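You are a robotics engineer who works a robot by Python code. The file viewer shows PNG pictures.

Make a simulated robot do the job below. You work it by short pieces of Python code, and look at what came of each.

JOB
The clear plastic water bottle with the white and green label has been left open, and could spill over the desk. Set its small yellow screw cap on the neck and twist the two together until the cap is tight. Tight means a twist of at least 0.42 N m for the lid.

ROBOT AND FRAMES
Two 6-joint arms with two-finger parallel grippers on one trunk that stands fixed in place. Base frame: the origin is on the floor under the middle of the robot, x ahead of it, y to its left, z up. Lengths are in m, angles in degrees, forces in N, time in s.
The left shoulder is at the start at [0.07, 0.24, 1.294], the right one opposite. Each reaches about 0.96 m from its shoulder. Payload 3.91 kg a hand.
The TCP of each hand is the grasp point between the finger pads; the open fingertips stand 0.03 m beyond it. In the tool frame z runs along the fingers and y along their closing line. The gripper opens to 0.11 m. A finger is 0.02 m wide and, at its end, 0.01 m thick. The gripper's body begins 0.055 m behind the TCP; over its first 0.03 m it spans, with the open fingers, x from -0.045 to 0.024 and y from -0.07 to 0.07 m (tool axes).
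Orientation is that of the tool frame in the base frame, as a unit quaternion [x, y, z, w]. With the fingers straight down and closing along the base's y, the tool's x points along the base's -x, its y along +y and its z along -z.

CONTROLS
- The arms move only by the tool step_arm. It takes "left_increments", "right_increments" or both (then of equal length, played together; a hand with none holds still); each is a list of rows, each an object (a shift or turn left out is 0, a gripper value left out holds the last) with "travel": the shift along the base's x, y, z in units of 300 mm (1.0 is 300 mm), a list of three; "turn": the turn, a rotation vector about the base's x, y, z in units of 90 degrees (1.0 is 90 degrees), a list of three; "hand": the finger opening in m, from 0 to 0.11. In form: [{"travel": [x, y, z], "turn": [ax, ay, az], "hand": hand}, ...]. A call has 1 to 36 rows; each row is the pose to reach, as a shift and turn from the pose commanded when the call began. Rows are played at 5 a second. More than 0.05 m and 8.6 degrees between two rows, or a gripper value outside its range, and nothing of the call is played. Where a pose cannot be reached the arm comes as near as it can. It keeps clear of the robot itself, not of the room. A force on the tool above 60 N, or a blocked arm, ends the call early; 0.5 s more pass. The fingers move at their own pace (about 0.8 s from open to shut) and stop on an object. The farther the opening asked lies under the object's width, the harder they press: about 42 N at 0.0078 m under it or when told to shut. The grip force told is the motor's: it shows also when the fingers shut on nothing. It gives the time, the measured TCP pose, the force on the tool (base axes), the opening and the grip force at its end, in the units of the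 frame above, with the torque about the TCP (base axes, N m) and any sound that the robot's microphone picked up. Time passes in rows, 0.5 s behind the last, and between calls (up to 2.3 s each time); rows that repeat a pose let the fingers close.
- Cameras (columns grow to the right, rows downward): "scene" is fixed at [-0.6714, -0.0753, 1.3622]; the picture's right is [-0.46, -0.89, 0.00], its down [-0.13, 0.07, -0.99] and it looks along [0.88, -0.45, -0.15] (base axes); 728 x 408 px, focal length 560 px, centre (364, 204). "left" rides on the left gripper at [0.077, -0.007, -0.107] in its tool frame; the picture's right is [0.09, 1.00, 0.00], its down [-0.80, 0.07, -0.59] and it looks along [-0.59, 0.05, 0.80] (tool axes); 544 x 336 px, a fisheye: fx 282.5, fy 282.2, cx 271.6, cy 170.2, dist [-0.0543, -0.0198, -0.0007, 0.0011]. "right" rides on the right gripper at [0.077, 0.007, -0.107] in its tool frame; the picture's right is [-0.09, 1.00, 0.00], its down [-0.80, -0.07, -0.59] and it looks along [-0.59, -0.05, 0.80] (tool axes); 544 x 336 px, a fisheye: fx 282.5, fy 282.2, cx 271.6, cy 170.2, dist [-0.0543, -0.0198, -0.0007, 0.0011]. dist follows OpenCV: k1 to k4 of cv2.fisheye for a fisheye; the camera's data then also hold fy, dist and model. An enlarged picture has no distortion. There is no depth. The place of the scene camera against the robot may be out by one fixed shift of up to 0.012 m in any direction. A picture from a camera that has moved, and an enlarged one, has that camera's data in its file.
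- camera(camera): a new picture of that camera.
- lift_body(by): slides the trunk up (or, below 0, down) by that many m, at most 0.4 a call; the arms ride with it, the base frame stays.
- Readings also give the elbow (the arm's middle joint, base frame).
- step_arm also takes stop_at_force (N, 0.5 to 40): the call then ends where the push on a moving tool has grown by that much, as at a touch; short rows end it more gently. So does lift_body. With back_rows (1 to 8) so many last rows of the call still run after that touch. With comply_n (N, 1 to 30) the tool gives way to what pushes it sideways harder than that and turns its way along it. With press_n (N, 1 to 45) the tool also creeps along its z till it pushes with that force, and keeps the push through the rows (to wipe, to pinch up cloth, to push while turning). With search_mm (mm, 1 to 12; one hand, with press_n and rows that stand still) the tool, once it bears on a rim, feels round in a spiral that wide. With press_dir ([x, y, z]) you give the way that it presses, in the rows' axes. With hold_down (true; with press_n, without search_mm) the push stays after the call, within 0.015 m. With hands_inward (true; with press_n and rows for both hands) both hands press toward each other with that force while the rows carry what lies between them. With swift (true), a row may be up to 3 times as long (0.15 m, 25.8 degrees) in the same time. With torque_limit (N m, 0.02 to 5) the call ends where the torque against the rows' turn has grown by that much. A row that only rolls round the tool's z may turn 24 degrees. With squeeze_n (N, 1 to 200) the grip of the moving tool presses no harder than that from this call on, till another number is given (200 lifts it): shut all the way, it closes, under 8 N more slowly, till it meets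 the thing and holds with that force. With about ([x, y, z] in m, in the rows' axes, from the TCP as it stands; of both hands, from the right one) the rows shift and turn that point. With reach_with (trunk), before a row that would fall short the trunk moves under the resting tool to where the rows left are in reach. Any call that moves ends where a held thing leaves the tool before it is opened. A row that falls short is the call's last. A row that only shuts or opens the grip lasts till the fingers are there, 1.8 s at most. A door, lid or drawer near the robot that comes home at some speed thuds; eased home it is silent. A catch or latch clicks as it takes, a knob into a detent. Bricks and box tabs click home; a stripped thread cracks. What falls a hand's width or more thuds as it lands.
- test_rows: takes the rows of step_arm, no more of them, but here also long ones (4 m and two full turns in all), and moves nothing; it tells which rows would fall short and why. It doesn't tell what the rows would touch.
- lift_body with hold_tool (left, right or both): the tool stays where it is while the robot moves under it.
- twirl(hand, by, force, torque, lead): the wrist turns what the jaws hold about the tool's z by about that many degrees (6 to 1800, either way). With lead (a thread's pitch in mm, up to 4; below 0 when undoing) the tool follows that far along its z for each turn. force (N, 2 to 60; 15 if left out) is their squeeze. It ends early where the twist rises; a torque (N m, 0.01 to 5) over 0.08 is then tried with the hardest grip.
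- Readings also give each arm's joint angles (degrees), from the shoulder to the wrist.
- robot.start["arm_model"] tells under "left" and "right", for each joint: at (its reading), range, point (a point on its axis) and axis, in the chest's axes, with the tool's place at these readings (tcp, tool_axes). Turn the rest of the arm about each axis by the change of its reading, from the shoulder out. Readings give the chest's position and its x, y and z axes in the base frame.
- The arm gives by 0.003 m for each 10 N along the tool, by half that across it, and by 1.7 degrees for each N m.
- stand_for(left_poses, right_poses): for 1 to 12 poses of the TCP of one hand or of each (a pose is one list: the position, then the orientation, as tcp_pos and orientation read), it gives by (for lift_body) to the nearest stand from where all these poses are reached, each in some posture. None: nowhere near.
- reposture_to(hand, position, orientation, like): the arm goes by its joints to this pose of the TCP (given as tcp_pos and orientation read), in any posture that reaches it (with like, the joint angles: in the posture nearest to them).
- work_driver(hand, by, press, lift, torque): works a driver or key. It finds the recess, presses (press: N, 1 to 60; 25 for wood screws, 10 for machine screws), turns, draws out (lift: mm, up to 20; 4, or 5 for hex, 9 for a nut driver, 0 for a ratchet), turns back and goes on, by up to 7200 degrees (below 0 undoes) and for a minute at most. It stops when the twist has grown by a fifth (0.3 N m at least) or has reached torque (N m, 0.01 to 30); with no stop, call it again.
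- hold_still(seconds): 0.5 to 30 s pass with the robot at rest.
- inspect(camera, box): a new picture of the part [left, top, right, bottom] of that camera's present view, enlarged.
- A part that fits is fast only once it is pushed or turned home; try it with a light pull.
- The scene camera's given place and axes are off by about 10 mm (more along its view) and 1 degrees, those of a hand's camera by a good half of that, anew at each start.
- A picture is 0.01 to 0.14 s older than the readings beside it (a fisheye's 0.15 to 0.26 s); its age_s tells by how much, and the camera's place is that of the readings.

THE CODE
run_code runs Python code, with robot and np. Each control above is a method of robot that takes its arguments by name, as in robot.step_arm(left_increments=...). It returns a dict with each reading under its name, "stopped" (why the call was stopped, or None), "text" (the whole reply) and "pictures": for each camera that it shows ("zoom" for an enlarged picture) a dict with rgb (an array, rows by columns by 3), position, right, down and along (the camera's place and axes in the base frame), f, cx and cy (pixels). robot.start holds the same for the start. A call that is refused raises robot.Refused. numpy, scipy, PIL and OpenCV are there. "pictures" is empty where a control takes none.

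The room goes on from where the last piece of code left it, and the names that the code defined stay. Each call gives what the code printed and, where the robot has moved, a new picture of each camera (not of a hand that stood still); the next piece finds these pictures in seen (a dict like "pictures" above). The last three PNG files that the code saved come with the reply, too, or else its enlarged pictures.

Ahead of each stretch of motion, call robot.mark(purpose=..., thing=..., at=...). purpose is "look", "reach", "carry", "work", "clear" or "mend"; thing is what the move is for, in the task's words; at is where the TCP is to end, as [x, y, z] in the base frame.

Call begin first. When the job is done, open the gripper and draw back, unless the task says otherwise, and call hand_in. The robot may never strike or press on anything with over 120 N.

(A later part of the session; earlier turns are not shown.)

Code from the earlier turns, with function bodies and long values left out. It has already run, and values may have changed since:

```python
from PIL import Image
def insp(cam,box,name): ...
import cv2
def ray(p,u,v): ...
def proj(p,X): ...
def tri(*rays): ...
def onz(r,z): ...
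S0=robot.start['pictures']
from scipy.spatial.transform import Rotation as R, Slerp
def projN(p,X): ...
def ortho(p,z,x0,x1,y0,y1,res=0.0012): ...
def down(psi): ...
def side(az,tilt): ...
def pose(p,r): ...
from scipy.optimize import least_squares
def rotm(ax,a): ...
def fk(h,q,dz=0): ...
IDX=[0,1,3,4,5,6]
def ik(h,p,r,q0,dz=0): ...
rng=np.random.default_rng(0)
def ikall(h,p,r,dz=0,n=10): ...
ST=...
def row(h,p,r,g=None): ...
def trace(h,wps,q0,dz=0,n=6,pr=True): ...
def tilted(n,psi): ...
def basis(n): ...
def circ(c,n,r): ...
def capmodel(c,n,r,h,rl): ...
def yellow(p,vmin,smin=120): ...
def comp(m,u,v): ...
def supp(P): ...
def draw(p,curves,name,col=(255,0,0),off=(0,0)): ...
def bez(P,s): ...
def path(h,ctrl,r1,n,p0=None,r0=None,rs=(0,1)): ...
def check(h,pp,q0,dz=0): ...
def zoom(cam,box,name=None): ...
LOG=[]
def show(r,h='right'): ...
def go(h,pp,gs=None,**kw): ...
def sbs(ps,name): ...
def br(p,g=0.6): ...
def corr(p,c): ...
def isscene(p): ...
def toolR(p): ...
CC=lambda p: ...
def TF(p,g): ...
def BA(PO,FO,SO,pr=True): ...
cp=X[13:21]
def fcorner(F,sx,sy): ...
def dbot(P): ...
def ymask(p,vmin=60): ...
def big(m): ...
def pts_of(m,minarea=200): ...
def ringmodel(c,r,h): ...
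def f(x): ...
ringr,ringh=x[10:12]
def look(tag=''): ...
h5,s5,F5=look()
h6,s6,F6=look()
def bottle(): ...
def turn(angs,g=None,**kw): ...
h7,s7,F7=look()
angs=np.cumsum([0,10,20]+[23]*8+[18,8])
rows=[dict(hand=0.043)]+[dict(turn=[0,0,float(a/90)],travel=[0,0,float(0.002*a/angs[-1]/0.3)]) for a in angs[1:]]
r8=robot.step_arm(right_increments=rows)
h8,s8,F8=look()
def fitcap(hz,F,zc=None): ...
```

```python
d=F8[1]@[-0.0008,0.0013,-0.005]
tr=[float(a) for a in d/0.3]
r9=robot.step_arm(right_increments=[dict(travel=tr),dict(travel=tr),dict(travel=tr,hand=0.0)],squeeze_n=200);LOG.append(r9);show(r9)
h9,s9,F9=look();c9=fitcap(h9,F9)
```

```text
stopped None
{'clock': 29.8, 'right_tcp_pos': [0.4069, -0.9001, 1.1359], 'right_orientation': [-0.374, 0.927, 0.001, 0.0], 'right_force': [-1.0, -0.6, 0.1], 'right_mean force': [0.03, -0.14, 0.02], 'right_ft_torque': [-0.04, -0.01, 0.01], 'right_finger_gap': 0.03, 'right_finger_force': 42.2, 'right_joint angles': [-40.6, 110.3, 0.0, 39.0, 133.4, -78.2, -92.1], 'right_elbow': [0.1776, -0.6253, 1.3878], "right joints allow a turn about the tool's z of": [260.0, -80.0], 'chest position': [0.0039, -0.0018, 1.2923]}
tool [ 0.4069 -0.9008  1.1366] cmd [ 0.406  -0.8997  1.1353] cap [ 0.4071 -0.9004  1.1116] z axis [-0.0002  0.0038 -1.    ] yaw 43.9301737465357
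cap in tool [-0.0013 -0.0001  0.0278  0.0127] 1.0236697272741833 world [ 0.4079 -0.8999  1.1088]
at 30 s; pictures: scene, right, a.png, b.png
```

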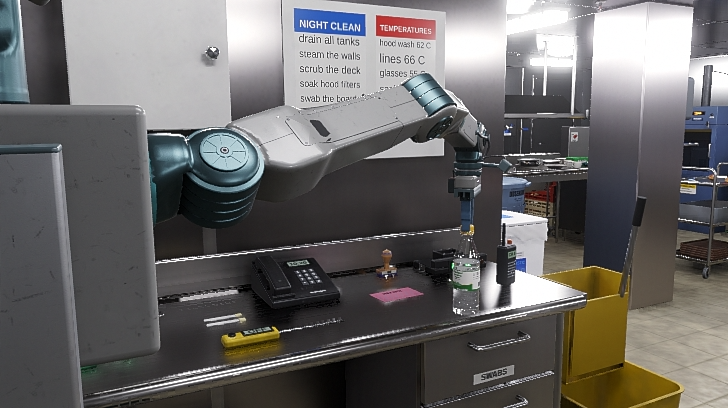

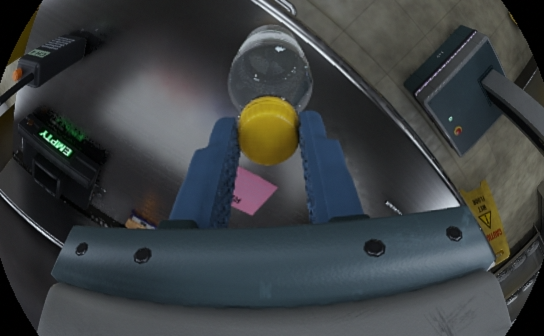

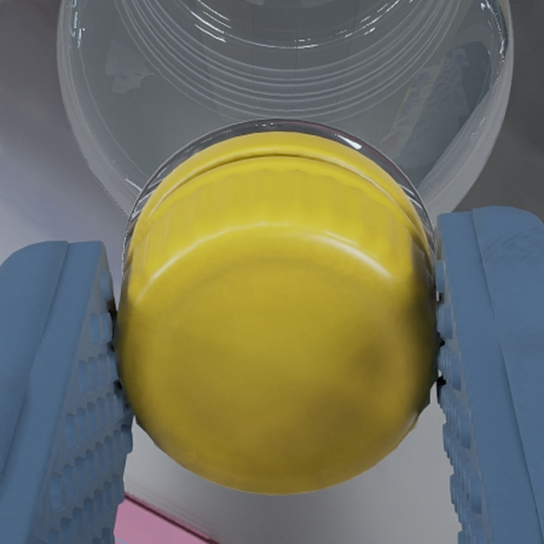

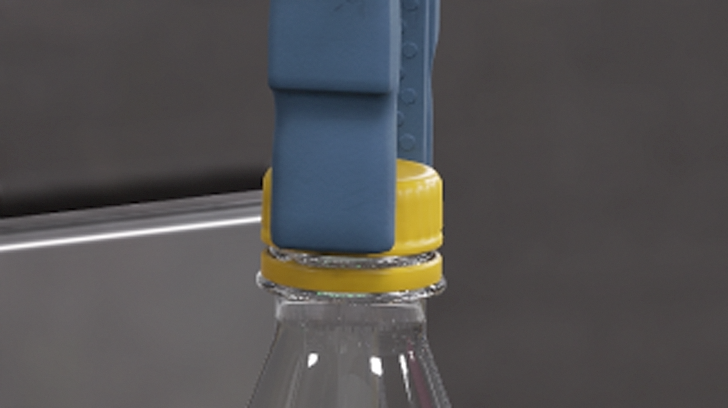

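```python
angs=np.cumsum([0,2,5]+[9]*25+[5])
r10=turn(angs,press_n=24,torque_limit=0.22)
h10,s10,F10=look();sl10,sb10=bottle()
```

```text
clock: 39.7
right_tcp_pos: [0.4062, -0.8947, 1.1359]
right_orientation: [0.994, -0.108, 0.0, 0.004]
right_force: [-0.9, -1.7, 25.3]
right_ft_torque: [-0.05, 0.24, 0.21]
right_finger_gap: 0.03
right_finger_force: 42.1
right_joint angles: [-42.0, 110.6, 0.0, 38.8, 134.4, -77.3, 144.1]
right_elbow: [0.1803, -0.6226, 1.3871]
right joints allow a turn about the tool's z of: [20.0, -310.0]
tool [ 0.4062 -0.8944  1.1363] cmd [ 0.4062 -0.8947  1.1359] cap [ 0.4058 -0.8946  1.1113] z axis [-0.0004 -0.0077 -1.    ] yaw 167.57942453631196
label shift px ((-14.757051614952104, 3.470513530805704), 0.19741582762557291) mm/px 0.2361378345285989
at 40 s; pictures: scene, right, left, a.png, b.png, c.png
```

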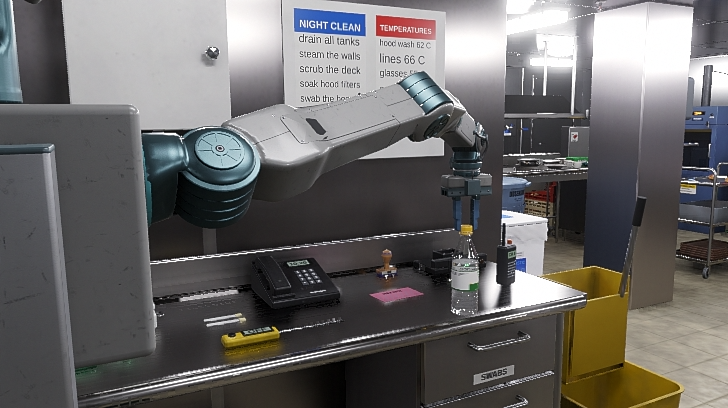

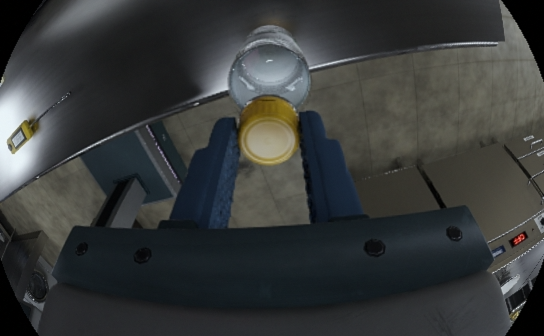

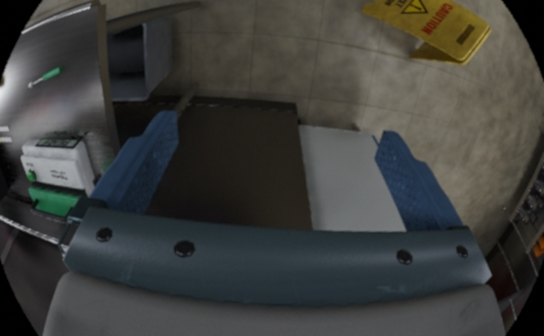

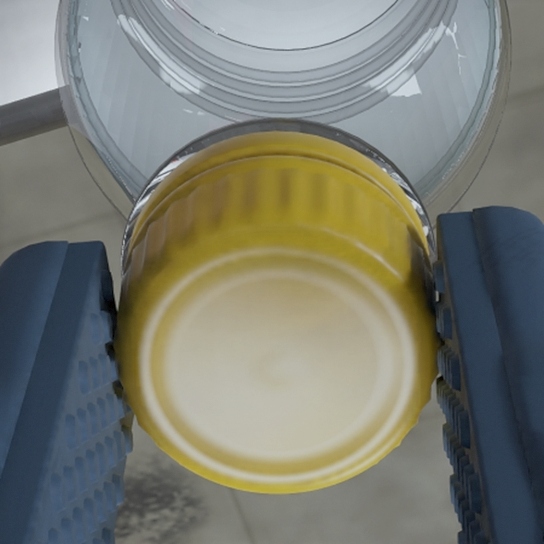

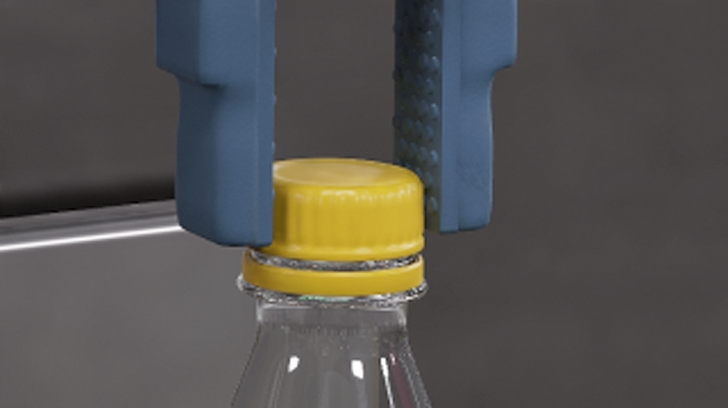

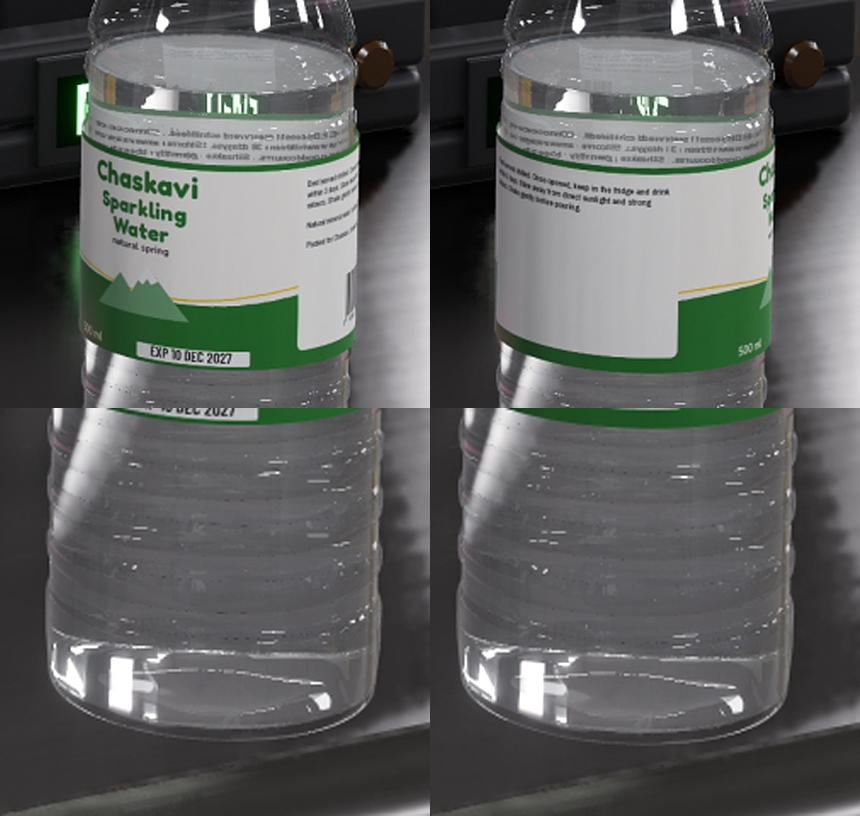

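```python
L0=zoom('left',[0,120,120,240]);sbs([br(L0,0.8)],'a.png')
Image.fromarray(cv2.resize(S0['right']['rgb'][150:230,340:430],None,fx=7,fy=7,interpolation=cv2.INTER_CUBIC)).save('b.png')
L1=zoom('left',[60,60,400,240]);sbs([br(L1,0.8)],'c.png')
L1_,L2_=0.4105,0.3606
def arm(h,W,dz,fam=-1):
    s=1 if h=='left' else -1
    d=W-np.array([0.0705,s*0.24-0.0005,1.2948+dz]);D=np.linalg.norm(d,axis=-1)
    c4=(D**2-L1_**2-L2_**2)/(2*L1_*L2_);ok=np.abs(c4)<1;j4=np.arccos(np.clip(c4,-1,1))
    L=L1_+L2_*c4;s2=s*d[...,1]/L;ok&=np.abs(s2)<1;j2=np.arcsin(np.clip(s2,-1,1))
    if fam>0:j2=np.pi-j2
    j1=np.arctan2(d[...,2],d[...,0])-np.arctan2(-L*np.cos(j2),L2_*np.sin(j4))
    u=np.stack([np.cos(j2)*np.sin(j1),s*np.sin(j2),-np.cos(j2)*np.cos(j1)],-1)
    f=(d-L1_*u)/L2_
    return ok,np.degrees(j1),np.degrees(j2),np.degrees(j4),f,W-L2_*f
N=1500000
def search(dz,tmax,xmax,j2min,zmin=0.93):
    C=np.stack([rng.uniform(0.3,xmax,N),rng.uniform(-0.25,0.05,N),rng.uniform(1.1,1.3,N)],1)
    t=np.radians(rng.uniform(0,tmax,N));a=rng.uniform(-0.5,2.5,N)
    z=np.stack([np.sin(t)*np.cos(a),np.sin(t)*np.sin(a),-np.cos(t)],1)
    ok,j1,j2,j4,f,el=arm('right',C-0.19*z,dz);j6=np.degrees(np.arccos((f*z).sum(1).clip(-1,1)))
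    B=C+0.235*z;G=C+0.16*z
    az=np.radians(rng.uniform(-110,-50,N));tl=np.radians(rng.uniform(0,25,N))
    zl=np.stack([np.cos(az)*np.cos(tl),np.sin(az)*np.cos(tl),-np.sin(tl)],1)
    P=G-0.008*zl
    okl,k1,k2,k4,fl,ell=arm('left',P-0.19*zl,dz);k6=np.degrees(np.arccos((fl*zl).sum(1).clip(-1,1)))
    good=ok&okl&(j2>j2min)&(k2>j2min)&(j6<109)&(k6<108)&(j4>30)&(k4>30)&(j4<138)&(k4<138)&(B[:,2]>zmin+0.033*np.sin(t))&(B[:,0]<xmax)
    i=np.nonzero(good)[0]
    if not len(i):print(dz,xmax,j2min,'none');return
    i=i[np.argmin(t[i])]
    print(dz,xmax,j2min,'tilt %.0f az %.0f'%(np.degrees(t[i]),np.degrees(a[i])),'C',C[i].round(3),'B',B[i].round(3),'R',np.round([j1[i],j2[i],j4[i],j6[i]]),el[i].round(2),'L az %.0f tl %.0f'%(np.degrees(az[i]),np.degrees(tl[i])),np.round([k1[i],k2[i],k4[i],k6[i]]),ell[i].round(2))
for dz in (0,0.14):
    for xmax in (0.58,0.75):
        for j2min in (-10,-19):search(dz,50,xmax,j2min)
```

```text
0 0.58 -10 none
0 0.58 -19 tilt 46 az 65 C [ 0.505 -0.204  1.125] B [ 0.577 -0.051  0.962] R [ 29.  22. 120. 106.] [ 0.25 -0.4   0.96] L az -95 tl 9 [ 23. -19.  83.  95.] [0.22 0.11 0.94]
0 0.75 -10 tilt 40 az 92 C [ 0.747 -0.013  1.136] B [0.743 0.138 0.956] R [ 64. -10.  54. 108.] [ 0.43 -0.17  1.11] L az -84 tl 5 [46.  4. 47. 87.] [0.37 0.27 1.01]
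0 0.75 -19 tilt 30 az 93 C [0.75  0.042 1.152] B [0.745 0.158 0.948] R [ 70. -17.  46. 108.] [ 0.44 -0.12  1.16] L az -62 tl 9 [35.  6. 69. 67.] [0.3  0.28 0.96]
0.14 0.58 -10 tilt 39 az 54 C [ 0.467 -0.111  1.138] B [0.554 0.009 0.956] R [ 10.  -9. 125. 109.] [ 0.14 -0.18  1.04] L az -91 tl 1 [14. -8. 72. 89.] [0.17 0.18 1.04]
0.14 0.58 -19 tilt 33 az 19 C [ 0.455 -0.154  1.151] B [ 0.577 -0.112  0.955] R [  7. -18. 132. 108.] [ 0.12 -0.11  1.05] L az -109 tl 8 [ 27. -17.  56.  98.] [0.25 0.12 1.09]
0.14 0.75 -10 tilt 24 az 72 C [ 0.72  -0.077  1.182] B [0.748 0.012 0.966] R [ 51. -10.  69. 109.] [ 0.38 -0.17  1.18] L az -74 tl 9 [40. -6. 41. 69.] [0.33 0.2  1.12]
0.14 0.75 -19 tilt 2 az -20 C [ 0.742 -0.033  1.17 ] B [ 0.749 -0.035  0.935] R [ 60. -19.  49. 108.] [ 0.41 -0.11  1.24] L az -56 tl 18 [ 32. -11.  54.  51.] [0.28 0.16 1.09]
at 40 s; pictures: a.png, b.png, c.png
```

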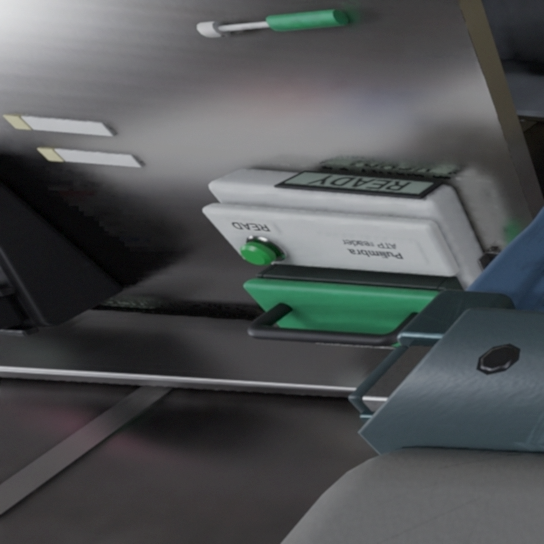

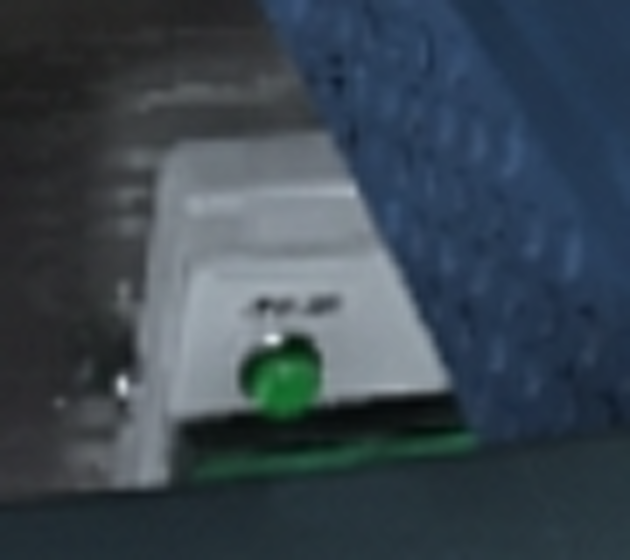

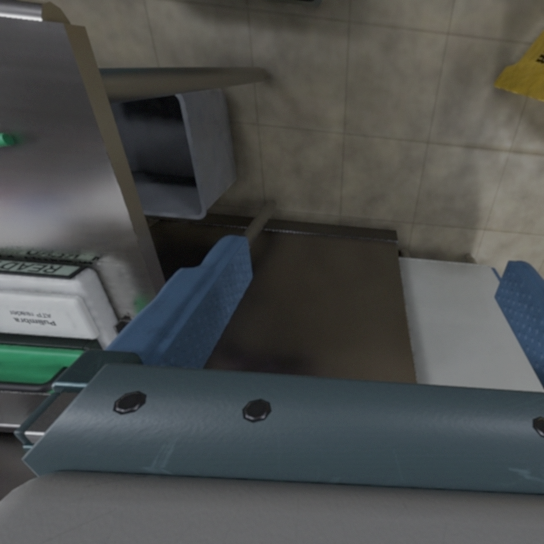

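```python
bot=np.array([0.4055,-0.8948])
DZ=0.12
for az,tl in((0,10),(-15,10),(-30,10),(-15,25),(15,20)):
    r=side(az,tl);print('grasp',az,tl,[q.round(0) for q in ikall('right',np.r_[bot,0.985],r,DZ,n=14)[0]])
for az in(60,80):
    print('mid R',az,[q.round(0) for q in ikall('right',[0.52,-0.01,1.04],side(az,10),DZ,n=10)[0]])
for az in(-60,-80,-100):
    r=side(az,0);print('mid L',az,[q.round(0) for q in ikall('left',np.array([0.52,-0.01,1.172])-r.apply([0,0,0.018]),r,DZ,n=10)[0]])
for x in(0.45,0.52):
  for y in(-0.04,-0.01,0.02):
    print(x,y,[robot.stand_for(right_poses=[pose([x,y,1.04],side(az,10))])['text'] for az in(60,75,90)],[robot.stand_for(left_poses=[pose(np.array([x,y,1.172])-side(az,0).apply([0,0,0.018]),side(az,0))])['text'] for az in(-60,-80,-100)])
```

```text
grasp 0 10 []
grasp -15 10 [array([ -11.,   59.,    0.,   38.,   13.,   40., -127.])]
grasp -30 10 [array([ -19.,   60.,    0.,   53., -124.,  -24.,   19.]), array([ -19.,   60.,    0.,   53.,   56.,   24., -161.])]
grasp -15 25 [array([ -18.,   65.,    0.,   47.,   -2.,   28., -107.])]
grasp 15 20 []
mid R 60 [array([ -3., -12.,   0., 106.,  61., -67., 109.]), array([  -3.,  -12.,    0.,  106., -119.,   67.,  -71.])]
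mid R 80 [array([  6.,  -7.,   0.,  97.,  71., -83., 104.]), array([   6.,   -7.,    0.,   97., -109.,   83.,  -76.])]
mid L -60 [array([  0., -16.,   0., 119.,  62., -71., 120.]), array([   0.,  -16.,    0.,  119., -118.,   71.,  -60.])]
mid L -80 [array([ 10.,  -8.,   0., 109.,  77., -84., 119.]), array([  10.,   -8.,    0.,  109., -103.,   84.,  -61.])]
mid L -100 [array([  19.,   -7.,    0.,   96.,   88., -100.,  116.]), array([ 19.,  -7.,   0.,  96., -92., 100., -64.])]
0.45 -0.04 ['by: 0.0', 'by: 0.0', 'by: 0.0'] ['by: -0.5', 'by: -0.3', 'by: -0.2']
0.45 -0.01 ['by: -0.6', 'by: 0.0', 'by: 0.0'] ['by: -0.4', 'by: 0.1', 'by: 0.0']
0.45 0.02 ['by: -0.6', 'by: -0.4', 'by: 0.1'] ['by: 0.1', 'by: 0.0', 'by: 0.0']
0.52 -0.04 ['by: 0.0', 'by: 0.0', 'by: 0.0'] ['by: -0.4', 'by: -0.2', 'by: 0.0']
0.52 -0.01 ['by: 0.1', 'by: 0.0', 'by: 0.0'] ['by: -0.3', 'by: 0.0', 'by: 0.0']
0.52 0.02 ['by: -0.5', 'by: -0.3', 'by: 0.1'] ['by: 0.0', 'by: 0.0', 'by: 0.0']
at 40 s; pictures: scene
```

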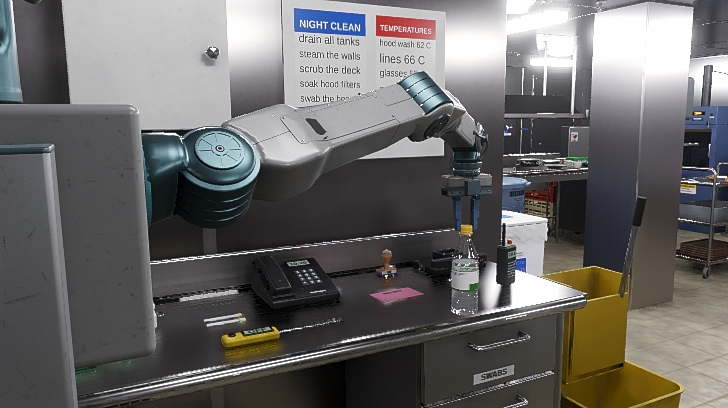

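```python
def handpts(g=0.11):
    P=[[x,s*(g/2+t),z] for x in(-.011,.011) for s in(-1,1) for t in(0,0.012) for z in(0.03,0,-0.03)]
    P+=[[x,y,z] for x in(-.06,-0.02,.028) for y in(-.075,0,.075) for z in(-0.055,-0.085,-0.11)]
    P+=[[0.077+a,0.007+b,-0.107+c] for a in(-.02,.025) for b in(-.025,.025) for c in(-.03,.02)]
    P+=[[0.045*np.cos(a),0.045*np.sin(a),z] for a in np.arange(0,6.28,.785) for z in(-.14,-.19,-.23)]
    return np.array(P)
def dcyl(P,c,r,z1): return np.hypot(np.maximum(np.hypot(P[:,0]-c[0],P[:,1]-c[1])-r,0),np.maximum(P[:,2]-z1,0)).min()
def dbox(P,lo,hi): return np.linalg.norm(np.maximum(0,np.maximum(np.array(lo)-P,P-hi)),axis=1).min()
def clear(p,T,g=0.11):
    P=p+handpts(g)@T.T
    return np.array([min(dcyl(P,bot,0.033,1.06),dcyl(P,bot,0.018,1.118)),dcyl(P,[0.546,-1.145],0.04,1.085),dbox(P,[0.30,-1.3,0],[1,0.1,0.902])])
def jpath(h,qa,qb,dz,g=0.11):
    for s in np.linspace(0,1,11):
        q=np.array(qa)+(np.array(qb)-qa)*s;P,T,J=fk(h,q,dz);print(q.round(0),P.round(3),'z',T[:,2].round(2),'wrist',J[5].round(2),clear(P,T,g).round(3))
qa=np.array([-41,110.3,0,39,134,-78,-91.])
for az,tl,back in((-20,10,0.10),(-15,10,0.2)):
    r=side(az,tl);pre=np.r_[bot,0.987]-r.apply([0,0,back])
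    qb,e=ik('right',pre,r,[-30,60,0,50,20,35,-130],DZ);print(az,tl,back,e);jpath('right',qa,qb,DZ)
```

```text
-20 10 0.1 2.2184922418459858e-09
[-41. 110.   0.  39. 134. -78. -91.] [ 0.405 -0.898  1.257] z [ 0.    0.01 -1.  ] wrist [ 0.4  -0.9   1.45] [0.115 0.226 0.325]
[-42. 106.   0.  41. 128. -66. -98.] [ 0.39  -0.933  1.21 ] z [ 0.04 -0.14 -0.99] wrist [ 0.38 -0.91  1.4 ] [0.063 0.185 0.269]
[ -43.  102.    0.   44.  122.  -53. -105.] [ 0.376 -0.961  1.168] z [ 0.09 -0.28 -0.96] wrist [ 0.36 -0.91  1.35] [0.061 0.155 0.22 ]
[ -44.   99.    0.   46.  116.  -41. -112.] [ 0.364 -0.982  1.131] z [ 0.16 -0.4  -0.9 ] wrist [ 0.33 -0.91  1.3 ] [0.045 0.139 0.179]
[ -45.   95.    0.   49.  110.  -29. -119.] [ 0.354 -0.994  1.099] z [ 0.25 -0.49 -0.83] wrist [ 0.31 -0.9   1.26] [0.026 0.135 0.146]
[ -46.   91.    0.   51.  103.  -16. -126.] [ 0.347 -0.996  1.071] z [ 0.36 -0.55 -0.75] wrist [ 0.28 -0.89  1.21] [0.    0.145 0.119]
[ -47.   87.    0.   54.   97.   -4. -133.] [ 0.342 -0.988  1.048] z [ 0.48 -0.58 -0.66] wrist [ 0.25 -0.88  1.17] [0.005 0.165 0.099]
[ -48.   83.    0.   56.   91.    8. -140.] [ 0.337 -0.97   1.03 ] z [ 0.61 -0.57 -0.56] wrist [ 0.22 -0.86  1.14] [0.002 0.195 0.086]
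[ -49.   79.    0.   59.   85.   21. -147.] [ 0.332 -0.942  1.016] z [ 0.73 -0.52 -0.44] wrist [ 0.19 -0.84  1.1 ] [0.    0.225 0.079]
[ -50.   75.    0.   61.   79.   33. -154.] [ 0.325 -0.905  1.008] z [ 0.84 -0.44 -0.31] wrist [ 0.16 -0.82  1.07] [0.001 0.241 0.073]
[ -51.   71.    0.   64.   73.   45. -160.] [ 0.313 -0.861  1.004] z [ 0.93 -0.34 -0.17] wrist [ 0.14 -0.8   1.04] [0.054 0.269 0.057]
-15 10 0.2 0.014542831964252413
[-41. 110.   0.  39. 134. -78. -91.] [ 0.405 -0.898  1.257] z [ 0.    0.01 -1.  ] wrist [ 0.4  -0.9   1.45] [0.115 0.226 0.325]
[-44. 106.   0.  41. 128. -64. -97.] [ 0.389 -0.938  1.203] z [ 0.04 -0.17 -0.98] wrist [ 0.38 -0.91  1.39] [0.057 0.178 0.261]
[ -46.  103.    0.   44.  122.  -50. -104.] [ 0.371 -0.971  1.157] z [ 0.09 -0.33 -0.94] wrist [ 0.35 -0.91  1.34] [0.071 0.147 0.208]
[ -48.   99.    0.   46.  116.  -35. -110.] [ 0.353 -0.994  1.118] z [ 0.16 -0.46 -0.87] wrist [ 0.32 -0.91  1.28] [0.037 0.134 0.165]
[ -51.   95.    0.   48.  109.  -21. -117.] [ 0.337 -1.008  1.086] z [ 0.26 -0.56 -0.79] wrist [ 0.29 -0.9   1.24] [0.017 0.138 0.133]
[ -53.   91.    0.   51.  103.   -7. -123.] [ 0.322 -1.009  1.059] z [ 0.38 -0.61 -0.7 ] wrist [ 0.25 -0.89  1.19] [0.02  0.155 0.112]
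[ -56.   87.    0.   53.   97.    7. -130.] [ 0.308 -0.998  1.038] z [ 0.52 -0.61 -0.6 ] wrist [ 0.21 -0.88  1.15] [0.035 0.183 0.098]
[ -58.   83.    0.   55.   91.   21. -136.] [ 0.291 -0.976  1.022] z [ 0.65 -0.57 -0.49] wrist [ 0.17 -0.87  1.12] [0.035 0.224 0.09 ]
[ -61.   79.    0.   58.   85.   36. -142.] [ 0.272 -0.942  1.012] z [ 0.78 -0.49 -0.38] wrist [ 0.12 -0.85  1.09] [0.037 0.273 0.089]
[ -63.   76.    0.   60.   79.   50. -149.] [ 0.248 -0.899  1.009] z [ 0.89 -0.37 -0.26] wrist [ 0.08 -0.83  1.06] [0.077 0.302 0.093]
[ -66.   72.    0.   62.   73.   64. -155.] [ 0.217 -0.849  1.012] z [ 0.96 -0.23 -0.13] wrist [ 0.03 -0.8   1.04] [0.138 0.345 0.103]
at 40 s; pictures: none, as the robot has not moved
```

```python
def ikf(h,p,r,q0,dz=0):
    Rt=r.as_matrix()
    def f(x):
        q=np.zeros(7);q[IDX]=x;P,T,_=fk(h,q,dz)
        return np.r_[P-p,0.2*R.from_matrix(T@Rt.T).as_rotvec()]
    s=least_squares(f,np.array(q0,float)[IDX],method='lm',max_nfev=300);q=np.zeros(7);q[IDX]=s.x;return q,np.linalg.norm(s.fun)
def ika(h,p,r,dz,fam=-1,sg=-1):
    ok,j1,j2,j4,f,el=arm(h,np.array(p)-r.apply([0,0,0.19]),dz,fam)
    if not ok:return None
    q,e=ikf(h,p,r,[j1,j2,0,j4,120,-50,90],dz)
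    if e>2e-3:return None
    q[5]=(q[5]+180)%360-180
    if q[5]*sg<0:q[4]+=180;q[5]*=-1;q[6]+=180
    q[4]=(q[4]+180)%360-180;q[6]=(q[6]+180)%360-180
    return q
for dz in (0,0.07,0.14):
    for az in(-70,-55,-40,-25,-10):
        out=[]
        for tl in(10,25,40):
            q=ika('right',np.r_[bot,0.987],side(az,tl),dz);out.append('-' if q is None else str(q[IDX].round(0).astype(int)))
        print(dz,az,out)
for dz in(0,0.07,0.14):
    for tl in(10,25,40):
        print('mid',dz,tl,[str(ika('right',[x,-0.02,1.04],side(80,tl),dz)[IDX].round(0).astype(int)) for x in(0.48,0.56)])
    for az in(-70,-105):
        print('  L',dz,az,[str(ika('left',np.array([x,-0.02,1.165])-side(az,0).apply([0,0,0.018]),side(az,0),dz)[IDX].round(0).astype(int)) for x in(0.48,0.56)])
```

```text
0 -70 ['[-30  78  80 -14 -58 -59]', '-', '-']
0 -55 ['-', '-', '-']
0 -40 ['-', '-', '-']
0 -25 ['-', '-', '-']
0 -10 ['[ -54   86   57 -112  -48   38]', '-', '-']
0.07 -70 ['[-16  62  71 -28 -52 -67]', '[-20  69  74  -2 -49 -78]', '[-21  75  73  25 -46 -94]']
0.07 -55 ['[-26  67  71 -39 -39 -51]', '[-70 103  74 -15 -39 -16]', '[-49  92  73  18 -23 -66]']
0.07 -40 ['[-32  70  67 -67 -29 -22]', '[-67  98  71 -46 -34  -1]', '-']
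0.07 -25 ['[ -31   70   59 -115  -28   21]', '[ -42   80   63 -109  -18   27]', '-']
0.07 -10 ['[ -20   66   45 -160  -42   54]', '[ -29   74   52 -168  -31   69]', '[-32  80  54 165 -28  98]']
0.14 -70 ['[-107  128   59   20  -57    6]', '[-10  57  64 -13 -43 -83]', '[  -9   62   64   16  -43 -103]']
0.14 -55 ['[-14  55  59 -57 -31 -49]', '[-17  61  64 -18 -26 -77]', '[ -17   66   64   24  -28 -113]']
0.14 -40 ['[-17  57  55 -95 -23 -11]', '[-21  64  60 -50 -10 -48]', '[ -20   68   60   52  -14 -146]']
0.14 -25 ['[ -14   58   44 -148  -29   37]', '[ -19   64   52 -168  -15   62]', '[-19  68  53 124 -16 132]']
0.14 -10 ['[  1  56  23 175 -53  59]', '[ -9  62  37 164 -38  76]', '[-10  65  42 136 -35 104]']
mid 0 10 ['[  6  -8 117  69 -91 123]', '[ 17  -6 104  70 -88 121]']
mid 0 25 ['[  11  -12  120   54 -104  128]', '[ 20  -9 107  55 -99 126]']
mid 0 40 ['[  15  -19  121   35 -119  125]', '[  24  -14  108   39 -112  126]']
  L 0 -70 ['[ 10 -19 129  60 -88 136]', '[ 19 -14 116  63 -82 135]']
  L 0 -105 ['[  24  -11  108   90 -104  134]', '[  34   -8   93   91 -102  127]']
mid 0.07 10 ['[  2  -7 110  71 -87 113]', '[ 13  -5  97  72 -85 111]']
mid 0.07 25 ['[  5 -10 114  54 -98 118]', '[ 16  -8 101  55 -94 117]']
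mid 0.07 40 ['[   8  -17  117   35 -110  117]', '[  19  -13  103   38 -105  118]']
  L 0.07 -70 ['[  3 -17 124  65 -83 125]', '[ 13 -12 112  67 -78 125]']
  L 0.07 -105 ['[  19  -10  104   89 -105  124]', '[  29   -8   88   89 -103  118]']
mid 0.14 10 ['[  0  -6 101  73 -83 102]', '[ 11  -5  88  74 -82 101]']
mid 0.14 25 ['[  2  -9 106  55 -91 109]', '[ 13  -7  93  56 -88 108]']
mid 0.14 40 ['[   4  -15  110   35 -101  111]', '[ 15 -11  96  38 -97 112]']
  L 0.14 -70 ['[ -2 -14 117  69 -78 115]', '[  9 -11 105  71 -75 114]']
  L 0.14 -105 ['[  15   -9   97   87 -105  113]', '[  26   -7   82   88 -103  108]']
at 40 s; pictures: none, as the robot has not moved
```

```python
from scipy.optimize import minimize
DZ=0.14
def minclear(qa,qb,dz,g=0.11,n=15):
    c=[clear(*fk('right',qa+(qb-qa)*s,dz)[:2],g) for s in np.linspace(0,1,n)];return np.min(c,0)
for az,tl in((-10,15),(-15,15),(-20,15),(-15,20)):
    r=side(az,tl)
    print(az,tl,[ika('right',np.r_[bot,0.99]-r.apply([0,0,b]),r,DZ,sg=1)[IDX].round(0) for b in(0,0.05,0.10)])
rS=side(-15,18);pS=np.r_[bot,0.99];pre=pS-rS.apply([0,0,0.09])
res=[]
for k in range(2500):
    qb=np.array([rng.uniform(-60,-10),rng.uniform(50,76),0,rng.uniform(50,90),rng.uniform(0,110),rng.uniform(22,70),rng.uniform(-162,-90)])
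    P,T,J=fk('right',qb,DZ)
    cost=np.linalg.norm(P-pre)+0.15*np.linalg.norm((R.from_matrix(T)*rS.inv()).as_rotvec())
    if cost>0.3 or clear(P,T,0.06).min()<0.05:continue
    c=minclear(qa,qb,DZ,0.06)
    res.append((cost,c,qb,P,T))
for thr in(0.035,0.05,0.065):
    print(thr)
    for cost,c,qb,P,T in sorted([r for r in res if r[1].min()>thr],key=lambda r:r[0])[:4]:print(round(cost,3),c.round(3),qb.round(0),P.round(3),T[:,2].round(2),T[:,0].round(2))
```

```text
-10 15 [array([  -5.,   58.,   31.,   -5.,   46., -117.]), array([ -24.,   63.,   43.,   17.,   43., -126.]), array([ -41.,   68.,   51.,   40.,   46., -137.])]
-15 15 [array([ -10.,   59.,   38.,    5.,   37., -121.]), array([ -29.,   65.,   50.,   31.,   37., -134.]), array([ -47.,   71.,   58.,   57.,   43., -148.])]
-20 15 [array([ -14.,   60.,   44.,   16.,   30., -128.]), array([ -33.,   66.,   55.,   47.,   32., -146.]), array([ -52.,   73.,   64.,   73.,   41., -159.])]
-15 20 [array([ -13.,   61.,   41.,   -0.,   33., -115.]), array([ -33.,   68.,   53.,   32.,   32., -132.]), array([-100.,  103.,   62.,  110.,   68., -150.])]
0.035
0.084 [0.037 0.16  0.077] [ -45.   66.    0.   54.   61.   48. -161.] [ 0.28  -0.89   1.017] [ 0.93 -0.35 -0.13] [0.18 0.11 0.98]
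0.133 [0.046 0.166 0.064] [ -47.   63.    0.   55.   47.   56. -130.] [ 0.254 -0.834  0.988] [ 0.98 -0.15 -0.16] [ 0.11 -0.31  0.95]
0.15 [0.058 0.168 0.094] [ -57.   67.    0.   53.   47.   59. -143.] [ 0.2   -0.855  0.997] [ 0.95 -0.1  -0.3 ] [ 0.3  -0.01  0.95]
0.161 [0.041 0.16  0.074] [ -49.   68.    0.   50.   37.   60. -101.] [ 0.255 -0.849  1.012] [ 0.96  0.01 -0.26] [ 0.22 -0.57  0.79]
0.05
0.15 [0.058 0.168 0.094] [ -57.   67.    0.   53.   47.   59. -143.] [ 0.2   -0.855  0.997] [ 0.95 -0.1  -0.3 ] [ 0.3  -0.01  0.95]
0.162 [0.055 0.174 0.068] [ -56.   72.    0.   52.   43.   40. -149.] [ 0.228 -0.902  0.985] [ 0.82 -0.23 -0.52] [0.56 0.17 0.81]
0.173 [0.057 0.171 0.081] [ -47.   58.    0.   53.   56.   62. -155.] [ 0.203 -0.84   0.98 ] [ 0.96 -0.29 -0.03] [0.04 0.03 1.  ]
0.175 [0.061 0.172 0.066] [ -51.   69.    0.   52.   41.   45. -104.] [ 0.238 -0.881  0.98 ] [ 0.88 -0.19 -0.43] [ 0.24 -0.59  0.77]
0.065
0.229 [0.072 0.178 0.084] [ -46.   56.    0.   51.   60.   54. -136.] [ 0.176 -0.867  0.952] [ 0.89 -0.44 -0.14] [-0.03 -0.34  0.94]
0.236 [0.067 0.187 0.074] [ -57.   68.    0.   53.   39.   36. -118.] [ 0.171 -0.885  0.938] [ 0.75 -0.26 -0.61] [ 0.49 -0.4   0.78]
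0.25 [0.067 0.188 0.095] [ -57.   58.    0.   52.   50.   51. -151.] [ 0.111 -0.849  0.931] [ 0.87 -0.3  -0.4 ] [ 0.4  -0.04  0.91]
0.284 [0.072 0.173 0.129] [ -58.   59.    0.   52.   66.   69. -130.] [ 0.114 -0.864  1.002] [ 0.93 -0.37 -0.05] [-0.1  -0.36  0.93]
at 40 s; pictures: none, as the robot has not moved
```

```python
rS=side(-12,16);pS=np.r_[bot,0.99]
ends=[([0.25,-0.80,1.03],side(0,16)),([0.24,-0.84,1.02],side(-5,16)),([0.26,-0.77,1.03],side(5,16)),([0.23,-0.85,1.01],side(-8,18))]
starts=[([0.405,-0.895,1.276],down(43)),([0.43,-0.80,1.25],down(43)),([0.44,-0.74,1.22],down(43)),([0.42,-0.74,1.22],tilted([0.1,-0.35,1],60)),([0.42,-0.78,1.25],tilted([0.1,-0.3,1],60))]
for ps,rs in starts:
    qa_=ika('right',ps,rs,DZ,fam=1);print('start',ps,qa_.round(0))
    for pe,re in ends:
        qb=ika('right',pe,re,DZ,sg=1)
        if qb is None or qb[1]>90:qb,e=ik('right',np.array(pe),re,[-45,65,0,60,50,55,-140],DZ)
        print('   ',pe,qb.round(0),minclear(qa_,qb,DZ,0.045).round(3))
```

```text
start [0.405, -0.895, 1.276] [-39. 110.   0.  41. 132. -78. -90.]
    [0.25, -0.8, 1.03] [ -80.   83.    0.   68.   74.   68. -156.] [0.    0.152 0.096]
    [0.24, -0.84, 1.02] [ -65.   74.    0.   60.   59.   59. -148.] [0.013 0.158 0.101]
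    [0.26, -0.77, 1.03] [ -66.   76.    0.   66.   55.   64. -152.] [0.    0.154 0.095]
    [0.23, -0.85, 1.01] [ -63.   73.    0.   59.   59.   56. -147.] [0.02  0.163 0.093]
start [0.43, -0.8, 1.25] [-17. 101.   0.  67. 106. -79. -66.]
    [0.25, -0.8, 1.03] [ -80.   83.    0.   68.   74.   68. -156.] [0.    0.219 0.081]
    [0.24, -0.84, 1.02] [ -65.   74.    0.   60.   59.   59. -148.] [0.    0.192 0.088]
    [0.26, -0.77, 1.03] [ -66.   76.    0.   66.   55.   64. -152.] [0.    0.208 0.08 ]
    [0.23, -0.85, 1.01] [ -63.   73.    0.   59.   59.   56. -147.] [0.    0.192 0.08 ]
start [0.44, -0.74, 1.22] [  1.  86.   0.  79.  86. -90. -54.]
    [0.25, -0.8, 1.03] [ -80.   83.    0.   68.   74.   68. -156.] [0.    0.258 0.062]
    [0.24, -0.84, 1.02] [ -65.   74.    0.   60.   59.   59. -148.] [0.    0.243 0.065]
    [0.26, -0.77, 1.03] [ -66.   76.    0.   66.   55.   64. -152.] [0.    0.255 0.06 ]
    [0.23, -0.85, 1.01] [ -63.   73.    0.   59.   59.   56. -147.] [0.    0.242 0.057]
start [0.42, -0.74, 1.22] [  19.   75.    0.   65.   85. -113.  -80.]
    [0.25, -0.8, 1.03] [ -80.   83.    0.   68.   74.   68. -156.] [0.    0.233 0.061]
    [0.24, -0.84, 1.02] [ -65.   74.    0.   60.   59.   59. -148.] [0.    0.221 0.053]
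    [0.26, -0.77, 1.03] [ -66.   76.    0.   66.   55.   64. -152.] [0.    0.229 0.063]
    [0.23, -0.85, 1.01] [ -63.   73.    0.   59.   59.   56. -147.] [0.    0.223 0.045]
start [0.42, -0.78, 1.25] [  33.   71.    0.   56.   69. -121.  -88.]
    [0.25, -0.8, 1.03] [ -80.   83.    0.   68.   74.   68. -156.] [0.    0.206 0.077]
    [0.24, -0.84, 1.02] [ -65.   74.    0.   60.   59.   59. -148.] [0.    0.192 0.065]
    [0.26, -0.77, 1.03] [ -66.   76.    0.   66.   55.   64. -152.] [0.    0.198 0.072]
    [0.23, -0.85, 1.01] [ -63.   73.    0.   59.   59.   56. -147.] [0.    0.195 0.055]
at 40 s; pictures: none, as the robot has not moved
```

```python
qbs=[]
for pe,re in [([0.27,-0.868,1.0],side(-12,16)),([0.25,-0.865,0.995],side(-12,18)),([0.24,-0.87,0.985],side(-12,22))]:
    qb,e=ik('right',np.array(pe),re,[-45,65,0,55,50,50,-140],DZ);qbs.append(qb);print(pe,qb.round(0),e)
for qa_ in ([-41,110,0,39,134,-78,-91],[-55,105,0,35,140,-60,-100],[-58,100,0,36,140,-55,-100],[-58,99,0,42,135,-48,-100],[-50,100,0,30,135,-65,-100],[-60,100,0,45,120,-35,-100]):
    qa_=np.array(qa_,float);P,T,J=fk('right',qa_,DZ);print(qa_,P.round(3),T[:,2].round(2),'to it',minclear(qa,qa_,DZ,0.045).round(3),[minclear(qa_,qb,DZ,0.045).round(3) for qb in qbs])
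```

```text
[0.27, -0.868, 1.0] [ -49.   68.    0.   55.   49.   48. -143.] 1.723343539602498e-08
[0.25, -0.865, 0.995] [ -53.   69.    0.   56.   52.   49. -144.] 8.099678555164576e-09
[0.24, -0.87, 0.985] [ -53.   69.    0.   54.   47.   47. -140.] 7.692988541500881e-14
[-41. 110.   0.  39. 134. -78. -91.] [ 0.403 -0.899  1.274] [ 0.    0.01 -1.  ] to it [0.127 0.263 0.342] [array([0.043, 0.171, 0.079]), array([0.041, 0.173, 0.076]), array([0.048, 0.177, 0.068])]
[ -55.  105.    0.   35.  140.  -60. -100.] [ 0.351 -0.965  1.182] [ 0.04 -0.17 -0.98] to it [0.063 0.2   0.244] [array([0.059, 0.195, 0.079]), array([0.069, 0.195, 0.076]), array([0.069, 0.196, 0.068])]
[ -58.  100.    0.   36.  140.  -55. -100.] [ 0.294 -0.978  1.131] [ 0.02 -0.19 -0.98] to it [0.058 0.213 0.194] [array([0.063, 0.214, 0.079]), array([0.081, 0.214, 0.076]), array([0.084, 0.214, 0.068])]
[ -58.   99.    0.   42.  135.  -48. -100.] [ 0.297 -0.966  1.098] [ 0.02 -0.23 -0.97] to it [0.045 0.21  0.161] [array([0.058, 0.212, 0.079]), array([0.058, 0.212, 0.076]), array([0.058, 0.212, 0.068])]
[ -50.  100.    0.   30.  135.  -65. -100.] [ 0.288 -0.991  1.189] [ 0.02 -0.16 -0.99] to it [0.092 0.227 0.253] [array([0.061, 0.229, 0.079]), array([0.079, 0.229, 0.076]), array([0.089, 0.229, 0.068])]
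[ -60.  100.    0.   45.  120.  -35. -100.] [ 0.307 -0.996  1.099] [ 0.02 -0.46 -0.89] to it [0.047 0.189 0.159] [array([0.048, 0.2  , 0.079]), array([0.047, 0.2  , 0.076]), array([0.048, 0.2  , 0.068])]
at 40 s; pictures: none, as the robot has not moved
```

```python
robot.mark(purpose='mend',thing='clear plastic water bottle',at=[0.407,-0.899,1.136])
angs=-np.cumsum([0,0,0,0,0,6,12]+[18]*11+[12,6])
r11=turn(angs,press_n=1)
h11,s11,F11=look();sl11,sb11=bottle()
```

```text
clock: 44.4
right_tcp_pos: [0.4071, -0.9003, 1.1368]
right_orientation: [-0.35, 0.937, 0.0, 0.0]
right_force: [0.0, 0.3, -0.9]
right_ft_torque: [-0.01, -0.04, -0.01]
right_finger_gap: 0.03
right_finger_force: 42.1
right_joint angles: [-40.0, 110.1, 0.0, 39.5, 132.8, -77.9, -88.7]
right_elbow: [0.1746, -0.6248, 1.3914]
right joints allow a turn about the tool's z of: [260.0, -80.0]
tool [ 0.4071 -0.8989  1.1365] cmd [ 0.4071 -0.9003  1.1368] cap [ 0.4074 -0.8987  1.1115] z axis [ 0.0024 -0.0016 -1.    ] yaw 40.92537845550024
label shift px ((-3.711423578689903, -1.0553344200482684), 0.5152378965307165) mm/px 0.2361378345285989
at 44 s; pictures: scene, right, left, a.png, b.png, c.png
```

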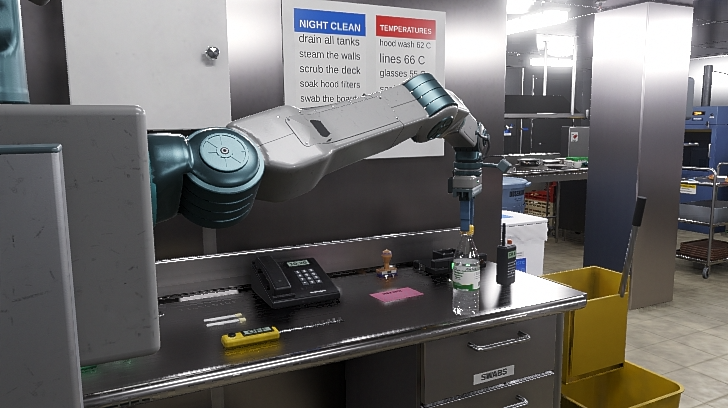

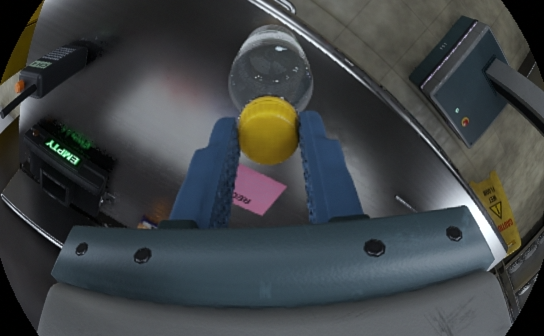

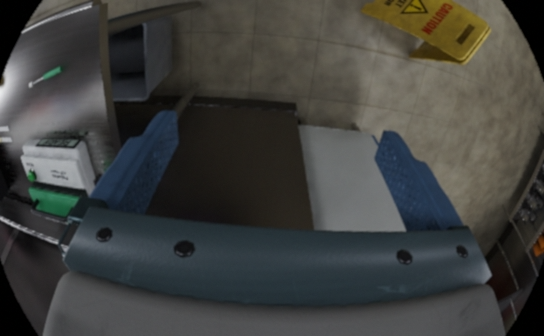

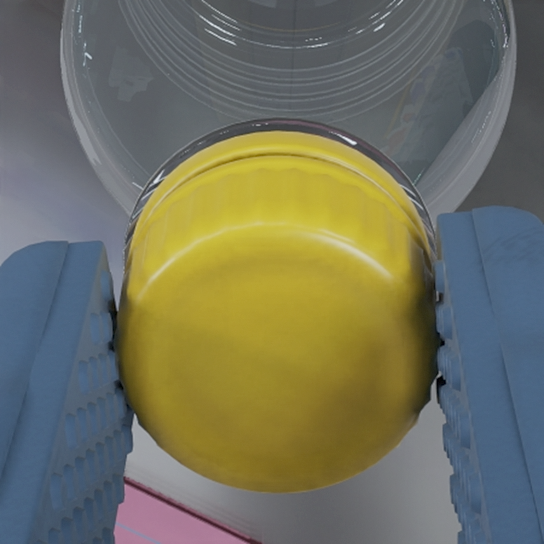

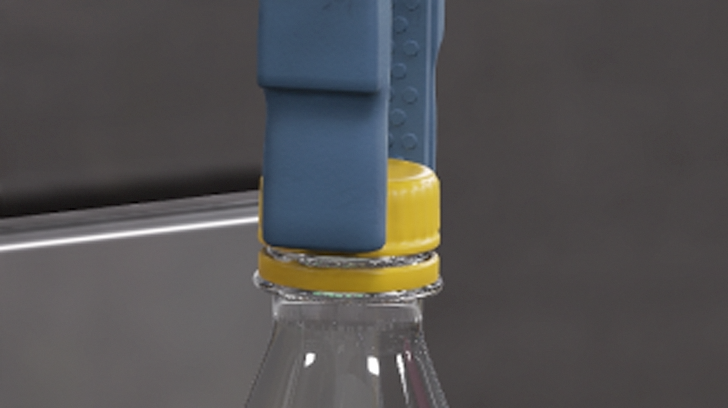

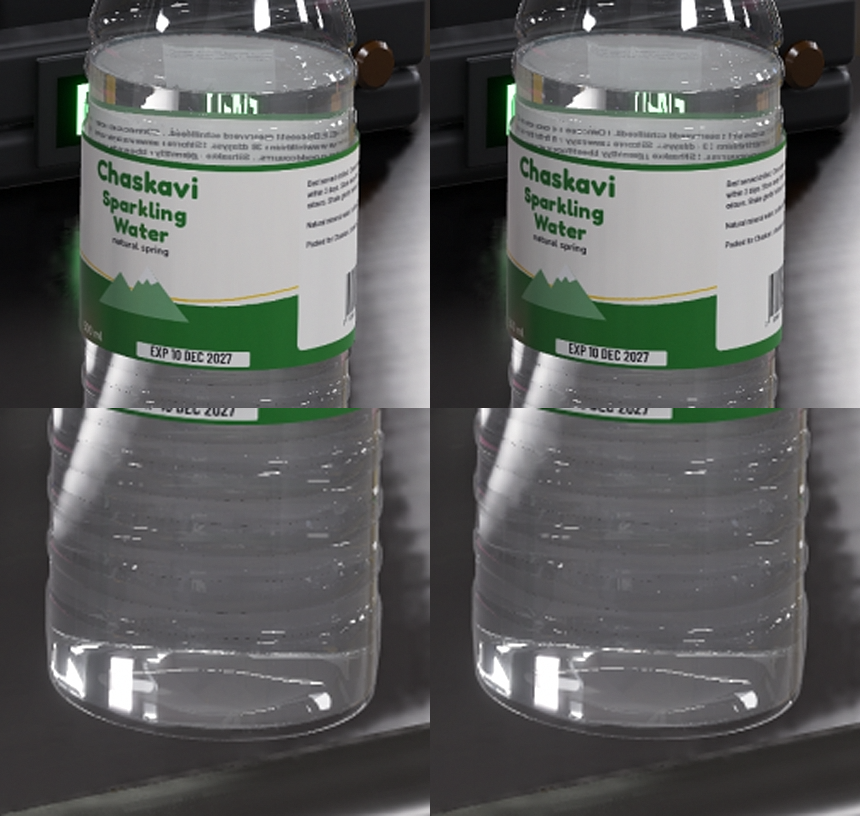

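```python
bot=np.array([0.4073,-0.8985])
robot.mark(purpose='clear',thing='small yellow screw cap',at=[0.407,-0.899,1.276])
r12=robot.step_arm(right_increments=[dict(hand=0.05)]);LOG.append(r12);print(r12['right_finger_gap'],r12['right_tcp_pos'],r12['stopped'])
assert r12['right_finger_gap']>0.045
r13=robot.lift_body(by=0.14);LOG.append(r13);print(r13['text'])
def sync(h='right'):
    p=robot.camera(camera=h)['pictures'][h]
    F=TF(p,0) if h=='right' else TFL(p,0)
    ST[h]=dict(p=F[0].copy(),r=R.from_matrix(F[1]));return p
_=sync();print(ST['right']['p'])
pA=np.array([0.28,-0.965,1.21]);rA=tilted([0,0.1,1],42)
pp=path('right',[[0.34,-0.94,1.265],pA],rA,6)
qA=check('right',pp,r13['right_joint angles'],DZ)
print(robot.test_rows(right_increments=[row('right',p,r) for p,r in pp])['text'])
rB=side(-12,18);pB=np.array([0.25,-0.865,1.0]);qB,e=ik('right',pB,rB,qbs[1],DZ);jpath('right',qA,qB,DZ,0.05)
```

```text
0.0506 [0.4068, -0.9003, 1.1366] None
clock: 47.9
left_tcp_pos: [0.4522, 0.3768, 1.3507]
left_orientation: [0.0, 1.0, 0.001, -0.001]
left_force: [1.4, 0.5, 1.0]
left_ft_torque: [-0.01, 0.01, 0.03]
left_finger_gap: 0.11
left_finger_force: 0.0
left_joint angles: [-14.3, 145.1, 0.0, 120.9, 135.0, -51.7, 22.0]
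left_elbow: [0.172, 0.4758, 1.7549]
right_tcp_pos: [0.4065, -0.8987, 1.2759]
right_orientation: [-0.35, 0.937, 0.001, -0.001]
right_force: [0.0, 0.3, -1.1]
right_ft_torque: [-0.03, 0.0, -0.02]
right_finger_gap: 0.0506
right_finger_force: 0.0
right_joint angles: [-40.0, 110.0, 0.0, 39.5, 132.7, -78.0, -88.8]
right_elbow: [0.1761, -0.625, 1.5257]
trunk travel left (down, up): [-0.929, 0.011]
chest position: [0.003, -0.0019, 1.4344]
chest axes: [[1.0, 0.0, -0.0023], [0.0, 1.0, 0.0014], [0.0023, -0.0014, 1.0]]
[ 0.4075 -0.8996  1.2753]
[ 0.394 -0.907  1.273] [-40. 109.   0.  39. 132. -78. -90.] 0.0 [ 0.17 -0.63  1.52]
[ 0.371 -0.921  1.266] [-36. 106.   0.  39. 126. -78. -91.] 0.0 [ 0.15 -0.63  1.51]
[ 0.342 -0.936  1.254] [-28. 101.   0.  40. 117. -78. -91.] 0.0 [ 0.13 -0.64  1.5 ]
[ 0.314 -0.95   1.237] [-16.  95.   0.  40. 102. -80. -91.] 0.0 [ 0.1  -0.65  1.46]
[ 0.292 -0.96   1.22 ] [ -6.  90.   0.  38.  92. -83. -94.] 0.0034 [ 0.09 -0.65  1.43]
[ 0.28  -0.965  1.21 ] [-10.  90.   0.  36.  94. -81. -96.] 0.0056 [ 0.09 -0.65  1.43]
right hand would fall short: row 5, 6 (row 5: the arm can't take that pose from this posture; short by 0.027 m and 1.0 degrees; the last pose is in reach with the trunk moved by -0.15 m; with reach_with the robot looks for a place from which the rows are in reach)
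[-10.  90.   0.  36.  94. -81. -96.] [ 0.282 -0.968  1.21 ] z [-0.01 -0.08 -1.  ] wrist [ 0.28 -0.95  1.4 ] [0.129 0.256 0.277]
[ -14.   88.    0.   38.   90.  -68. -101.] [ 0.286 -0.994  1.172] z [ 0.   -0.26 -0.97] wrist [ 0.29 -0.94  1.36] [0.12  0.227 0.236]
[ -19.   86.    0.   40.   86.  -55. -106.] [ 0.289 -1.015  1.14 ] z [ 0.05 -0.42 -0.91] wrist [ 0.28 -0.94  1.31] [0.096 0.207 0.201]
[ -23.   84.    0.   42.   82.  -42. -110.] [ 0.293 -1.028  1.113] z [ 0.12 -0.54 -0.83] wrist [ 0.27 -0.93  1.27] [0.066 0.195 0.173]
[ -28.   82.    0.   44.   78.  -29. -115.] [ 0.296 -1.033  1.088] z [ 0.22 -0.62 -0.75] wrist [ 0.25 -0.91  1.23] [0.045 0.186 0.15 ]
[ -32.   80.    0.   46.   74.  -16. -120.] [ 0.3   -1.028  1.067] z [ 0.34 -0.66 -0.67] wrist [ 0.23 -0.9   1.19] [0.038 0.184 0.13 ]
[ -37.   78.    0.   49.   70.   -3. -125.] [ 0.301 -1.013  1.047] z [ 0.48 -0.65 -0.59] wrist [ 0.21 -0.89  1.16] [0.044 0.192 0.113]
[ -41.   76.    0.   51.   66.   10. -130.] [ 0.298 -0.988  1.03 ] z [ 0.62 -0.59 -0.52] wrist [ 0.18 -0.88  1.13] [0.06  0.215 0.098]
[ -46.   74.    0.   53.   62.   23. -135.] [ 0.289 -0.954  1.015] z [ 0.75 -0.49 -0.45] wrist [ 0.15 -0.86  1.1 ] [0.05  0.249 0.088]
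[ -51.   72.    0.   55.   58.   36. -140.] [ 0.274 -0.912  1.005] z [ 0.85 -0.36 -0.38] wrist [ 0.11 -0.84  1.08] [0.057 0.278 0.082]
[ -55.   70.    0.   57.   54.   50. -145.] [ 0.25  -0.865  1.   ] z [ 0.93 -0.2  -0.31] wrist [ 0.07 -0.83  1.06] [0.098 0.321 0.08 ]
at 48 s; pictures: scene, right, left
```

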